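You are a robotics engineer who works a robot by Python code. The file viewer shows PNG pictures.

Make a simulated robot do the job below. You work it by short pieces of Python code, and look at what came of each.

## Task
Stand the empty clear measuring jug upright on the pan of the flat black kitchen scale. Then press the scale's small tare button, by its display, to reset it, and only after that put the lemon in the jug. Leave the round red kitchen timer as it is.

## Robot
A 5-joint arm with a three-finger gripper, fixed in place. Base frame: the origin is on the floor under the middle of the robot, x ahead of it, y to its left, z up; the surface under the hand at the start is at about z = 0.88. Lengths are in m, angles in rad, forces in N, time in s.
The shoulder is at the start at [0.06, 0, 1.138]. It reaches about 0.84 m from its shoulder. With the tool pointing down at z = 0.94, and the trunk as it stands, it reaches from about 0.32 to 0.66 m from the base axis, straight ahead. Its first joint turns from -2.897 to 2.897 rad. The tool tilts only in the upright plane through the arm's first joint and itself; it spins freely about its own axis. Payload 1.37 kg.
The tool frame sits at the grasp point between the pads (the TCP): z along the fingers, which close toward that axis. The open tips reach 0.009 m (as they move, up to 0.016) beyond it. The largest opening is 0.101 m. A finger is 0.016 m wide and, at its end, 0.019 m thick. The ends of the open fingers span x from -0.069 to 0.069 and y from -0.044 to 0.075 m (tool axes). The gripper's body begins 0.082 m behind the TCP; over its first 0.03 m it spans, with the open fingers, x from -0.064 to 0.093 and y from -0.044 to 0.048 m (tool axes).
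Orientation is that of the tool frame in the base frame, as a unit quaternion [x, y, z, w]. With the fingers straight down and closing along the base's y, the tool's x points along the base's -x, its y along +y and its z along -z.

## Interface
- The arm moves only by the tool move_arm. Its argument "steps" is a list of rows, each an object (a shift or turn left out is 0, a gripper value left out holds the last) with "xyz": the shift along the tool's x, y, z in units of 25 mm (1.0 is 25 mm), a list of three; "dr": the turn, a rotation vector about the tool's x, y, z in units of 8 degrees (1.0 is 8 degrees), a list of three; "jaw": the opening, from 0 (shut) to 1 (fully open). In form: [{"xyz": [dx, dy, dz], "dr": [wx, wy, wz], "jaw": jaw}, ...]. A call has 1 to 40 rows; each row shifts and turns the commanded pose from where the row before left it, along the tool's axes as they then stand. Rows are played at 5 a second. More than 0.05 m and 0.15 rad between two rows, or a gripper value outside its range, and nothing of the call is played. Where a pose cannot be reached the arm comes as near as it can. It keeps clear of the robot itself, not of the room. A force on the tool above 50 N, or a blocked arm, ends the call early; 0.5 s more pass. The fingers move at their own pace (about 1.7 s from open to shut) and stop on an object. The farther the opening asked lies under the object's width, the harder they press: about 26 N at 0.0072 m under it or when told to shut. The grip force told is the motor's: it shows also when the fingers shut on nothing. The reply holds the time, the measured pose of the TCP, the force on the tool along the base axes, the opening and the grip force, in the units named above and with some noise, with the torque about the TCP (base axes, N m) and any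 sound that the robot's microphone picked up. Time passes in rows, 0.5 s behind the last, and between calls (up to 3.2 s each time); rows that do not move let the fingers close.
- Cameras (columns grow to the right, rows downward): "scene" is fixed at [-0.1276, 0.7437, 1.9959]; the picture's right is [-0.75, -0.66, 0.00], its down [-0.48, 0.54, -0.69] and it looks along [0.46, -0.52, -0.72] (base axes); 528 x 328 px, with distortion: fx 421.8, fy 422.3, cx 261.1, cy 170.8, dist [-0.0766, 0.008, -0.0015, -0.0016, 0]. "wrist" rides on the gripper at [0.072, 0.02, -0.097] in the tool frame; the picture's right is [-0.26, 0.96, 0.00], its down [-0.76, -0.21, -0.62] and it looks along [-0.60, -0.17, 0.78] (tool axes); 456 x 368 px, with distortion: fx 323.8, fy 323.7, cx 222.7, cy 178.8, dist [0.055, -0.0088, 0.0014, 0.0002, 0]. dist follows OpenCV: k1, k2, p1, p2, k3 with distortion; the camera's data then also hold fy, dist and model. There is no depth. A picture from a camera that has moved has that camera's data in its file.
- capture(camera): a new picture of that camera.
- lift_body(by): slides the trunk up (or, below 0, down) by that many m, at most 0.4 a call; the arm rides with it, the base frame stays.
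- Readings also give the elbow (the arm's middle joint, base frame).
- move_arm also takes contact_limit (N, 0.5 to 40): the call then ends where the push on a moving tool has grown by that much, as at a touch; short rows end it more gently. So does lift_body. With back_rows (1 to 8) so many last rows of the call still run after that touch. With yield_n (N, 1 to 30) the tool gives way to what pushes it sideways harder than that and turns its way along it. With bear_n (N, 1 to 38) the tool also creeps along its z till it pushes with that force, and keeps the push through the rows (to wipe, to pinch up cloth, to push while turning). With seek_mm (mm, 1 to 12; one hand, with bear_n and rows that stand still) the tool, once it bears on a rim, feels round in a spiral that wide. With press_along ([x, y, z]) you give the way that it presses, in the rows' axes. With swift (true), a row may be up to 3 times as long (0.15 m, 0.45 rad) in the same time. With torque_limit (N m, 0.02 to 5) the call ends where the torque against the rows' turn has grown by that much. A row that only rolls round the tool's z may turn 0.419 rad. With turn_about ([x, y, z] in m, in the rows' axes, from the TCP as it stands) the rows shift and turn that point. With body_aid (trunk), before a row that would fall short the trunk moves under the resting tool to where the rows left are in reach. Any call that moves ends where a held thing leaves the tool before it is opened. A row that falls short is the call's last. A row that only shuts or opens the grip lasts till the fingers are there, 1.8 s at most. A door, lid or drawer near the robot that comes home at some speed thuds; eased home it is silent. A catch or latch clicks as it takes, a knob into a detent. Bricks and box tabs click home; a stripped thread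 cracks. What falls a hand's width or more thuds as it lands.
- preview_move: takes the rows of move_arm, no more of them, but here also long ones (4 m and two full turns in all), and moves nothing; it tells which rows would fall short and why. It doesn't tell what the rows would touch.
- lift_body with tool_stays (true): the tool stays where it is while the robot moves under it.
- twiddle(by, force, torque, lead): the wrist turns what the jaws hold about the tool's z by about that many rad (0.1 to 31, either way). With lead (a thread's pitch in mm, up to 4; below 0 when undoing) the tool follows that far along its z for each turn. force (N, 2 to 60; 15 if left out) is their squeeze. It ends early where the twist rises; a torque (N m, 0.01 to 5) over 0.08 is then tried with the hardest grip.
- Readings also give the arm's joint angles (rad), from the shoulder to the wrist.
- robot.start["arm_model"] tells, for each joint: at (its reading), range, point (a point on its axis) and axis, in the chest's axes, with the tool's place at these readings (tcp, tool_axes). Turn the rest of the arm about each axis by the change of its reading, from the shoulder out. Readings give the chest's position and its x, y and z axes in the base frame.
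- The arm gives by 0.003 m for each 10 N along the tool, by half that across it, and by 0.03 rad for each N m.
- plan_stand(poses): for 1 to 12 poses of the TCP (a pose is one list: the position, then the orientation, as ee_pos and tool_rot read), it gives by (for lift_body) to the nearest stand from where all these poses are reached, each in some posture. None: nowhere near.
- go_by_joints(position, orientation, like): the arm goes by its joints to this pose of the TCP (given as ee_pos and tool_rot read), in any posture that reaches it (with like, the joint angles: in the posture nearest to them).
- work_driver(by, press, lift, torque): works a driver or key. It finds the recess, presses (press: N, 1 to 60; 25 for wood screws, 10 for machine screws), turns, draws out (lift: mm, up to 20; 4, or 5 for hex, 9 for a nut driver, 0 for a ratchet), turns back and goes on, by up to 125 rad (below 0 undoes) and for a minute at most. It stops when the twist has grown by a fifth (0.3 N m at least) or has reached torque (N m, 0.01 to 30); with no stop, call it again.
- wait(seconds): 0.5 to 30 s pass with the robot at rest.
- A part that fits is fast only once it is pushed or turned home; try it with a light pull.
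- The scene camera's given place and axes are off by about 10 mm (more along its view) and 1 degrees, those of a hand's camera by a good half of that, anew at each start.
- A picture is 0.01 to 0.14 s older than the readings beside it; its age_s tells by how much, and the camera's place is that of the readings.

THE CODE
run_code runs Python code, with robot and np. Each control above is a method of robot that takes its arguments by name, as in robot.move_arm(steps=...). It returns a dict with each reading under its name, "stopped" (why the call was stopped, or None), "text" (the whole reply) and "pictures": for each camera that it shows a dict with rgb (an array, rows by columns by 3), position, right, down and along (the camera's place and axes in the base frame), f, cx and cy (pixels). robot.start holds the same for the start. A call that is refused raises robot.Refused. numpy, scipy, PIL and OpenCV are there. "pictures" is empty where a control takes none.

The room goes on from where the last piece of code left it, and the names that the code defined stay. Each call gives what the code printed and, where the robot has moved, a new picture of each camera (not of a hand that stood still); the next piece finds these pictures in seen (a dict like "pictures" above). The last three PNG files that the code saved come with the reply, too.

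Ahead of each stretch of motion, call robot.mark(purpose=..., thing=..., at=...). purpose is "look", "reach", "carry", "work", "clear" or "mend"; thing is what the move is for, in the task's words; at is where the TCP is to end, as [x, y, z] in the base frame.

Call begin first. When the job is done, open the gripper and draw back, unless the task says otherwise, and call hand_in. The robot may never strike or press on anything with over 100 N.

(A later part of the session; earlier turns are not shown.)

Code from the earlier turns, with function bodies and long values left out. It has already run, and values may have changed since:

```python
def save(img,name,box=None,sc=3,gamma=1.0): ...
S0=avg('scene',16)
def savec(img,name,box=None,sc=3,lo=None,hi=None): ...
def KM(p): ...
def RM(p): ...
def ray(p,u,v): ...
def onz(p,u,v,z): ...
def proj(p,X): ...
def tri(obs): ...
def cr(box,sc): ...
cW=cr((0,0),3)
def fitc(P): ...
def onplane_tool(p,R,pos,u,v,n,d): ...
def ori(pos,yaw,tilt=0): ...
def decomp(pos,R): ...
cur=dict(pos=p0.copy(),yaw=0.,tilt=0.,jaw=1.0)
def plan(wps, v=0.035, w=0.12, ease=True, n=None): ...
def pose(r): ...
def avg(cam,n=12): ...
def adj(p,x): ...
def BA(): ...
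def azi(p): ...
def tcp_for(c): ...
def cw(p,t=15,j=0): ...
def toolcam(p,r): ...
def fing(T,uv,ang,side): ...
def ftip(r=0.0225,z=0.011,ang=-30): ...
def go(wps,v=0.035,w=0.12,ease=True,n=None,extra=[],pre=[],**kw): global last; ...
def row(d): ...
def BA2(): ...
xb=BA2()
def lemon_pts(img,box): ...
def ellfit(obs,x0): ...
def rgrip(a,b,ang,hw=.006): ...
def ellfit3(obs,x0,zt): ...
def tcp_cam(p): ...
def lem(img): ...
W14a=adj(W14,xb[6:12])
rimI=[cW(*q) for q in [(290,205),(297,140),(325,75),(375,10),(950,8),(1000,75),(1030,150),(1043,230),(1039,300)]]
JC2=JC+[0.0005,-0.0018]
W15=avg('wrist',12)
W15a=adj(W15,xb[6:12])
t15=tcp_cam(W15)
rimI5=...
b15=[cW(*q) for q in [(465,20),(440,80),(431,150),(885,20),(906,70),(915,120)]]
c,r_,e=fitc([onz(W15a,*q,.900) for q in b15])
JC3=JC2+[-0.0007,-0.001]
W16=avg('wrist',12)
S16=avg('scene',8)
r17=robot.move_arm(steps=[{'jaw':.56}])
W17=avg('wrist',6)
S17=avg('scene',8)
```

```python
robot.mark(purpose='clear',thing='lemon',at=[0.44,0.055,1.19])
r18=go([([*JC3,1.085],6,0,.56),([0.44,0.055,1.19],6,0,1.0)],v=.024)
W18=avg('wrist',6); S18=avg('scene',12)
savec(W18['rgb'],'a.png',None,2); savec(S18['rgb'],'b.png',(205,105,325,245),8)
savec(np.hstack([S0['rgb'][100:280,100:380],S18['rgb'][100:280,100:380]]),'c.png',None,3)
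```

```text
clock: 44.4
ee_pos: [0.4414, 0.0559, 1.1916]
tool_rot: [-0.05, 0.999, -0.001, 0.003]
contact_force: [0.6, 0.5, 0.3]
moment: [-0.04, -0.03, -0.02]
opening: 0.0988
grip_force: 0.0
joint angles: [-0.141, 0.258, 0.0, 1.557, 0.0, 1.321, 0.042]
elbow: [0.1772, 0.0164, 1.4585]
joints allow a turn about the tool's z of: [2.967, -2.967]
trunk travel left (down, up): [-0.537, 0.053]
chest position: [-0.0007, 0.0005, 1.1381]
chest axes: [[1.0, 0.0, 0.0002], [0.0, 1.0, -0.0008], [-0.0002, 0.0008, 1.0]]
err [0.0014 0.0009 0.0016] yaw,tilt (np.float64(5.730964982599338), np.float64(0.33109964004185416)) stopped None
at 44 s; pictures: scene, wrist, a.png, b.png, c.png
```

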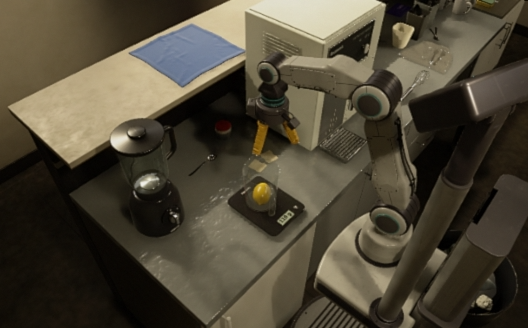

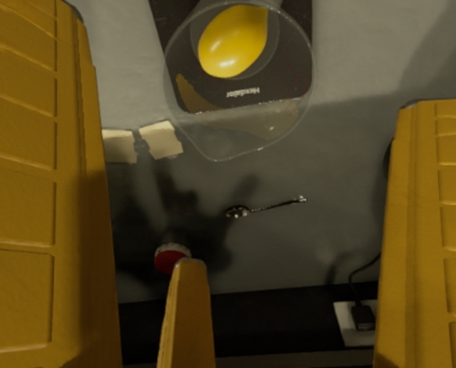

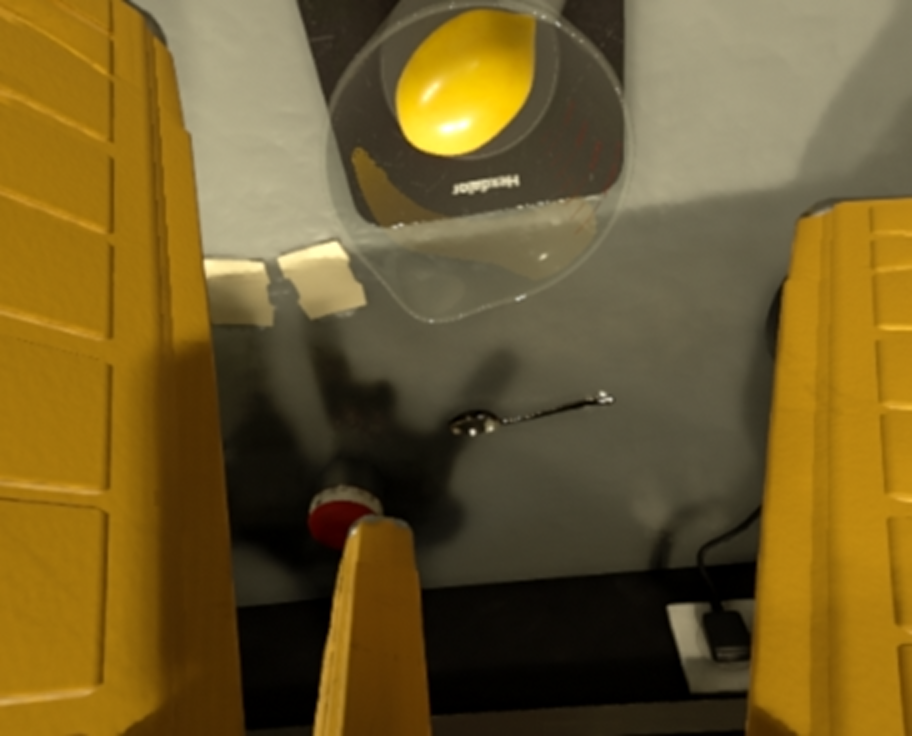

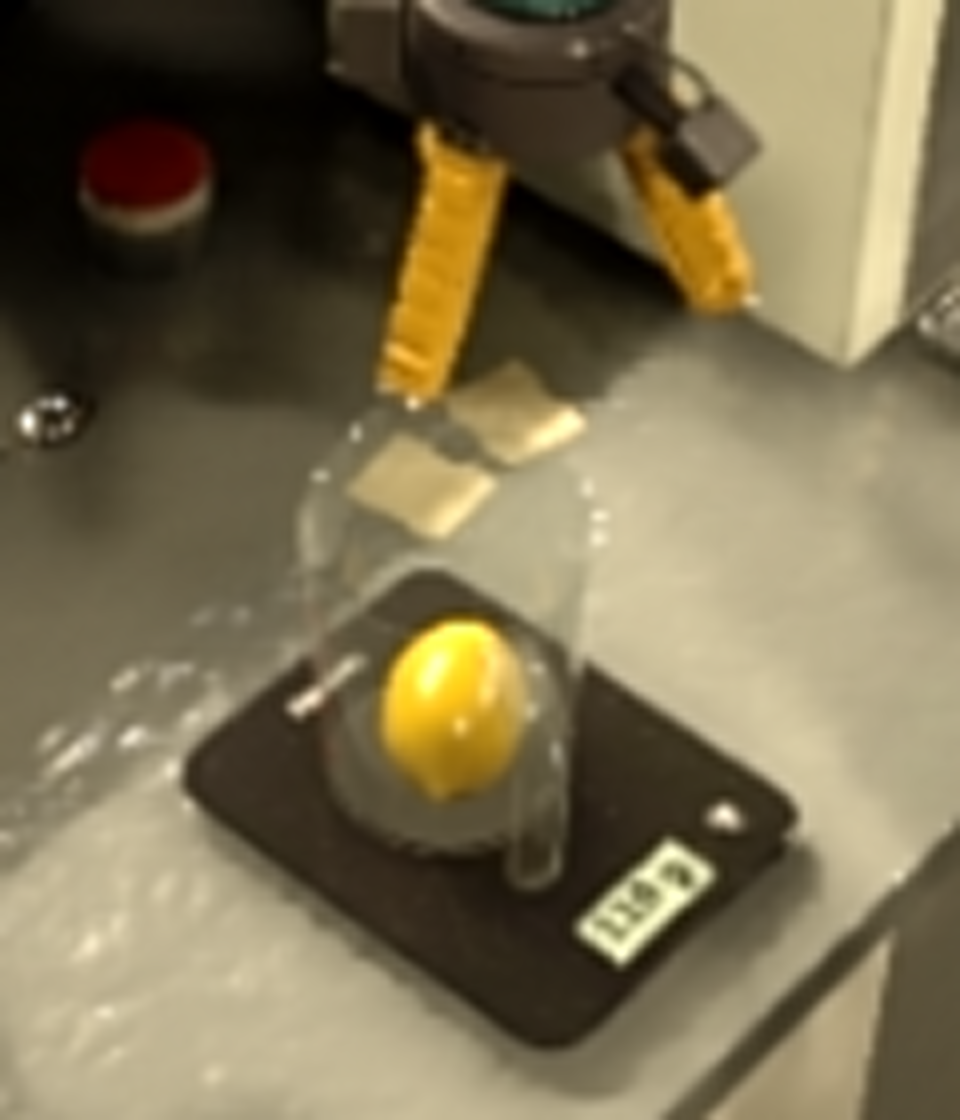

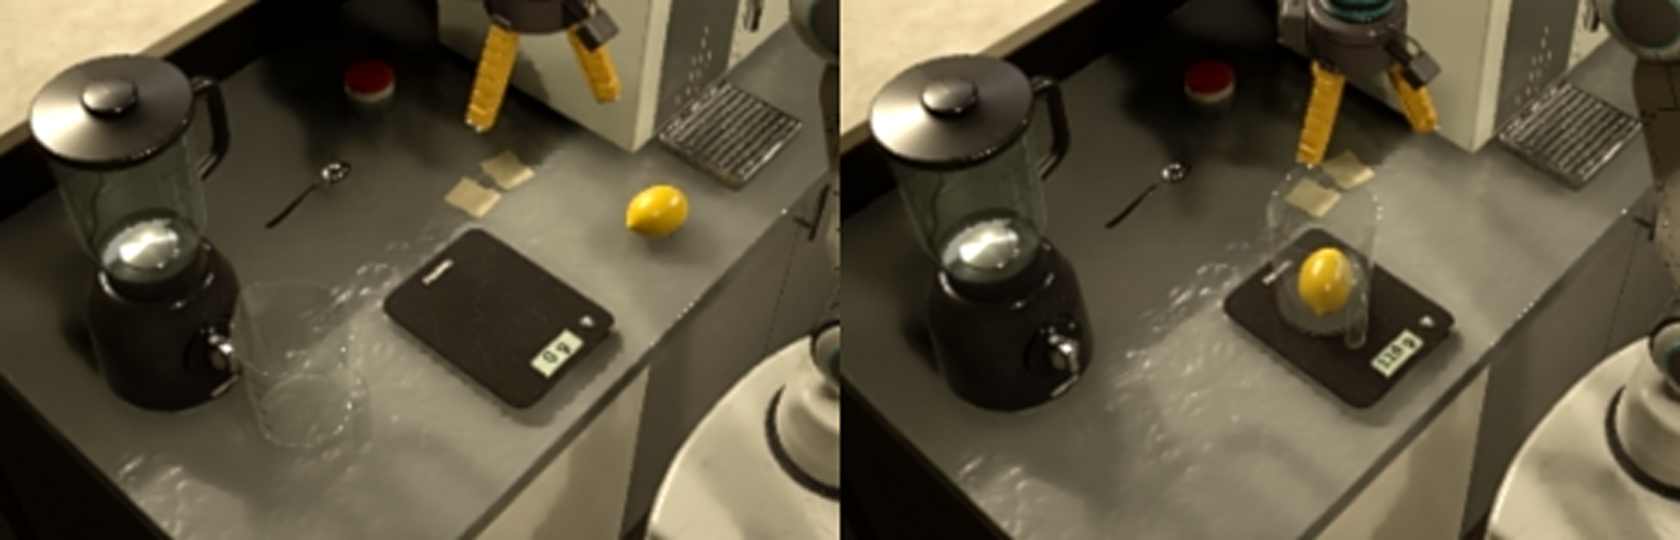

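Request:
hand_in()

```text
Handed in.
```

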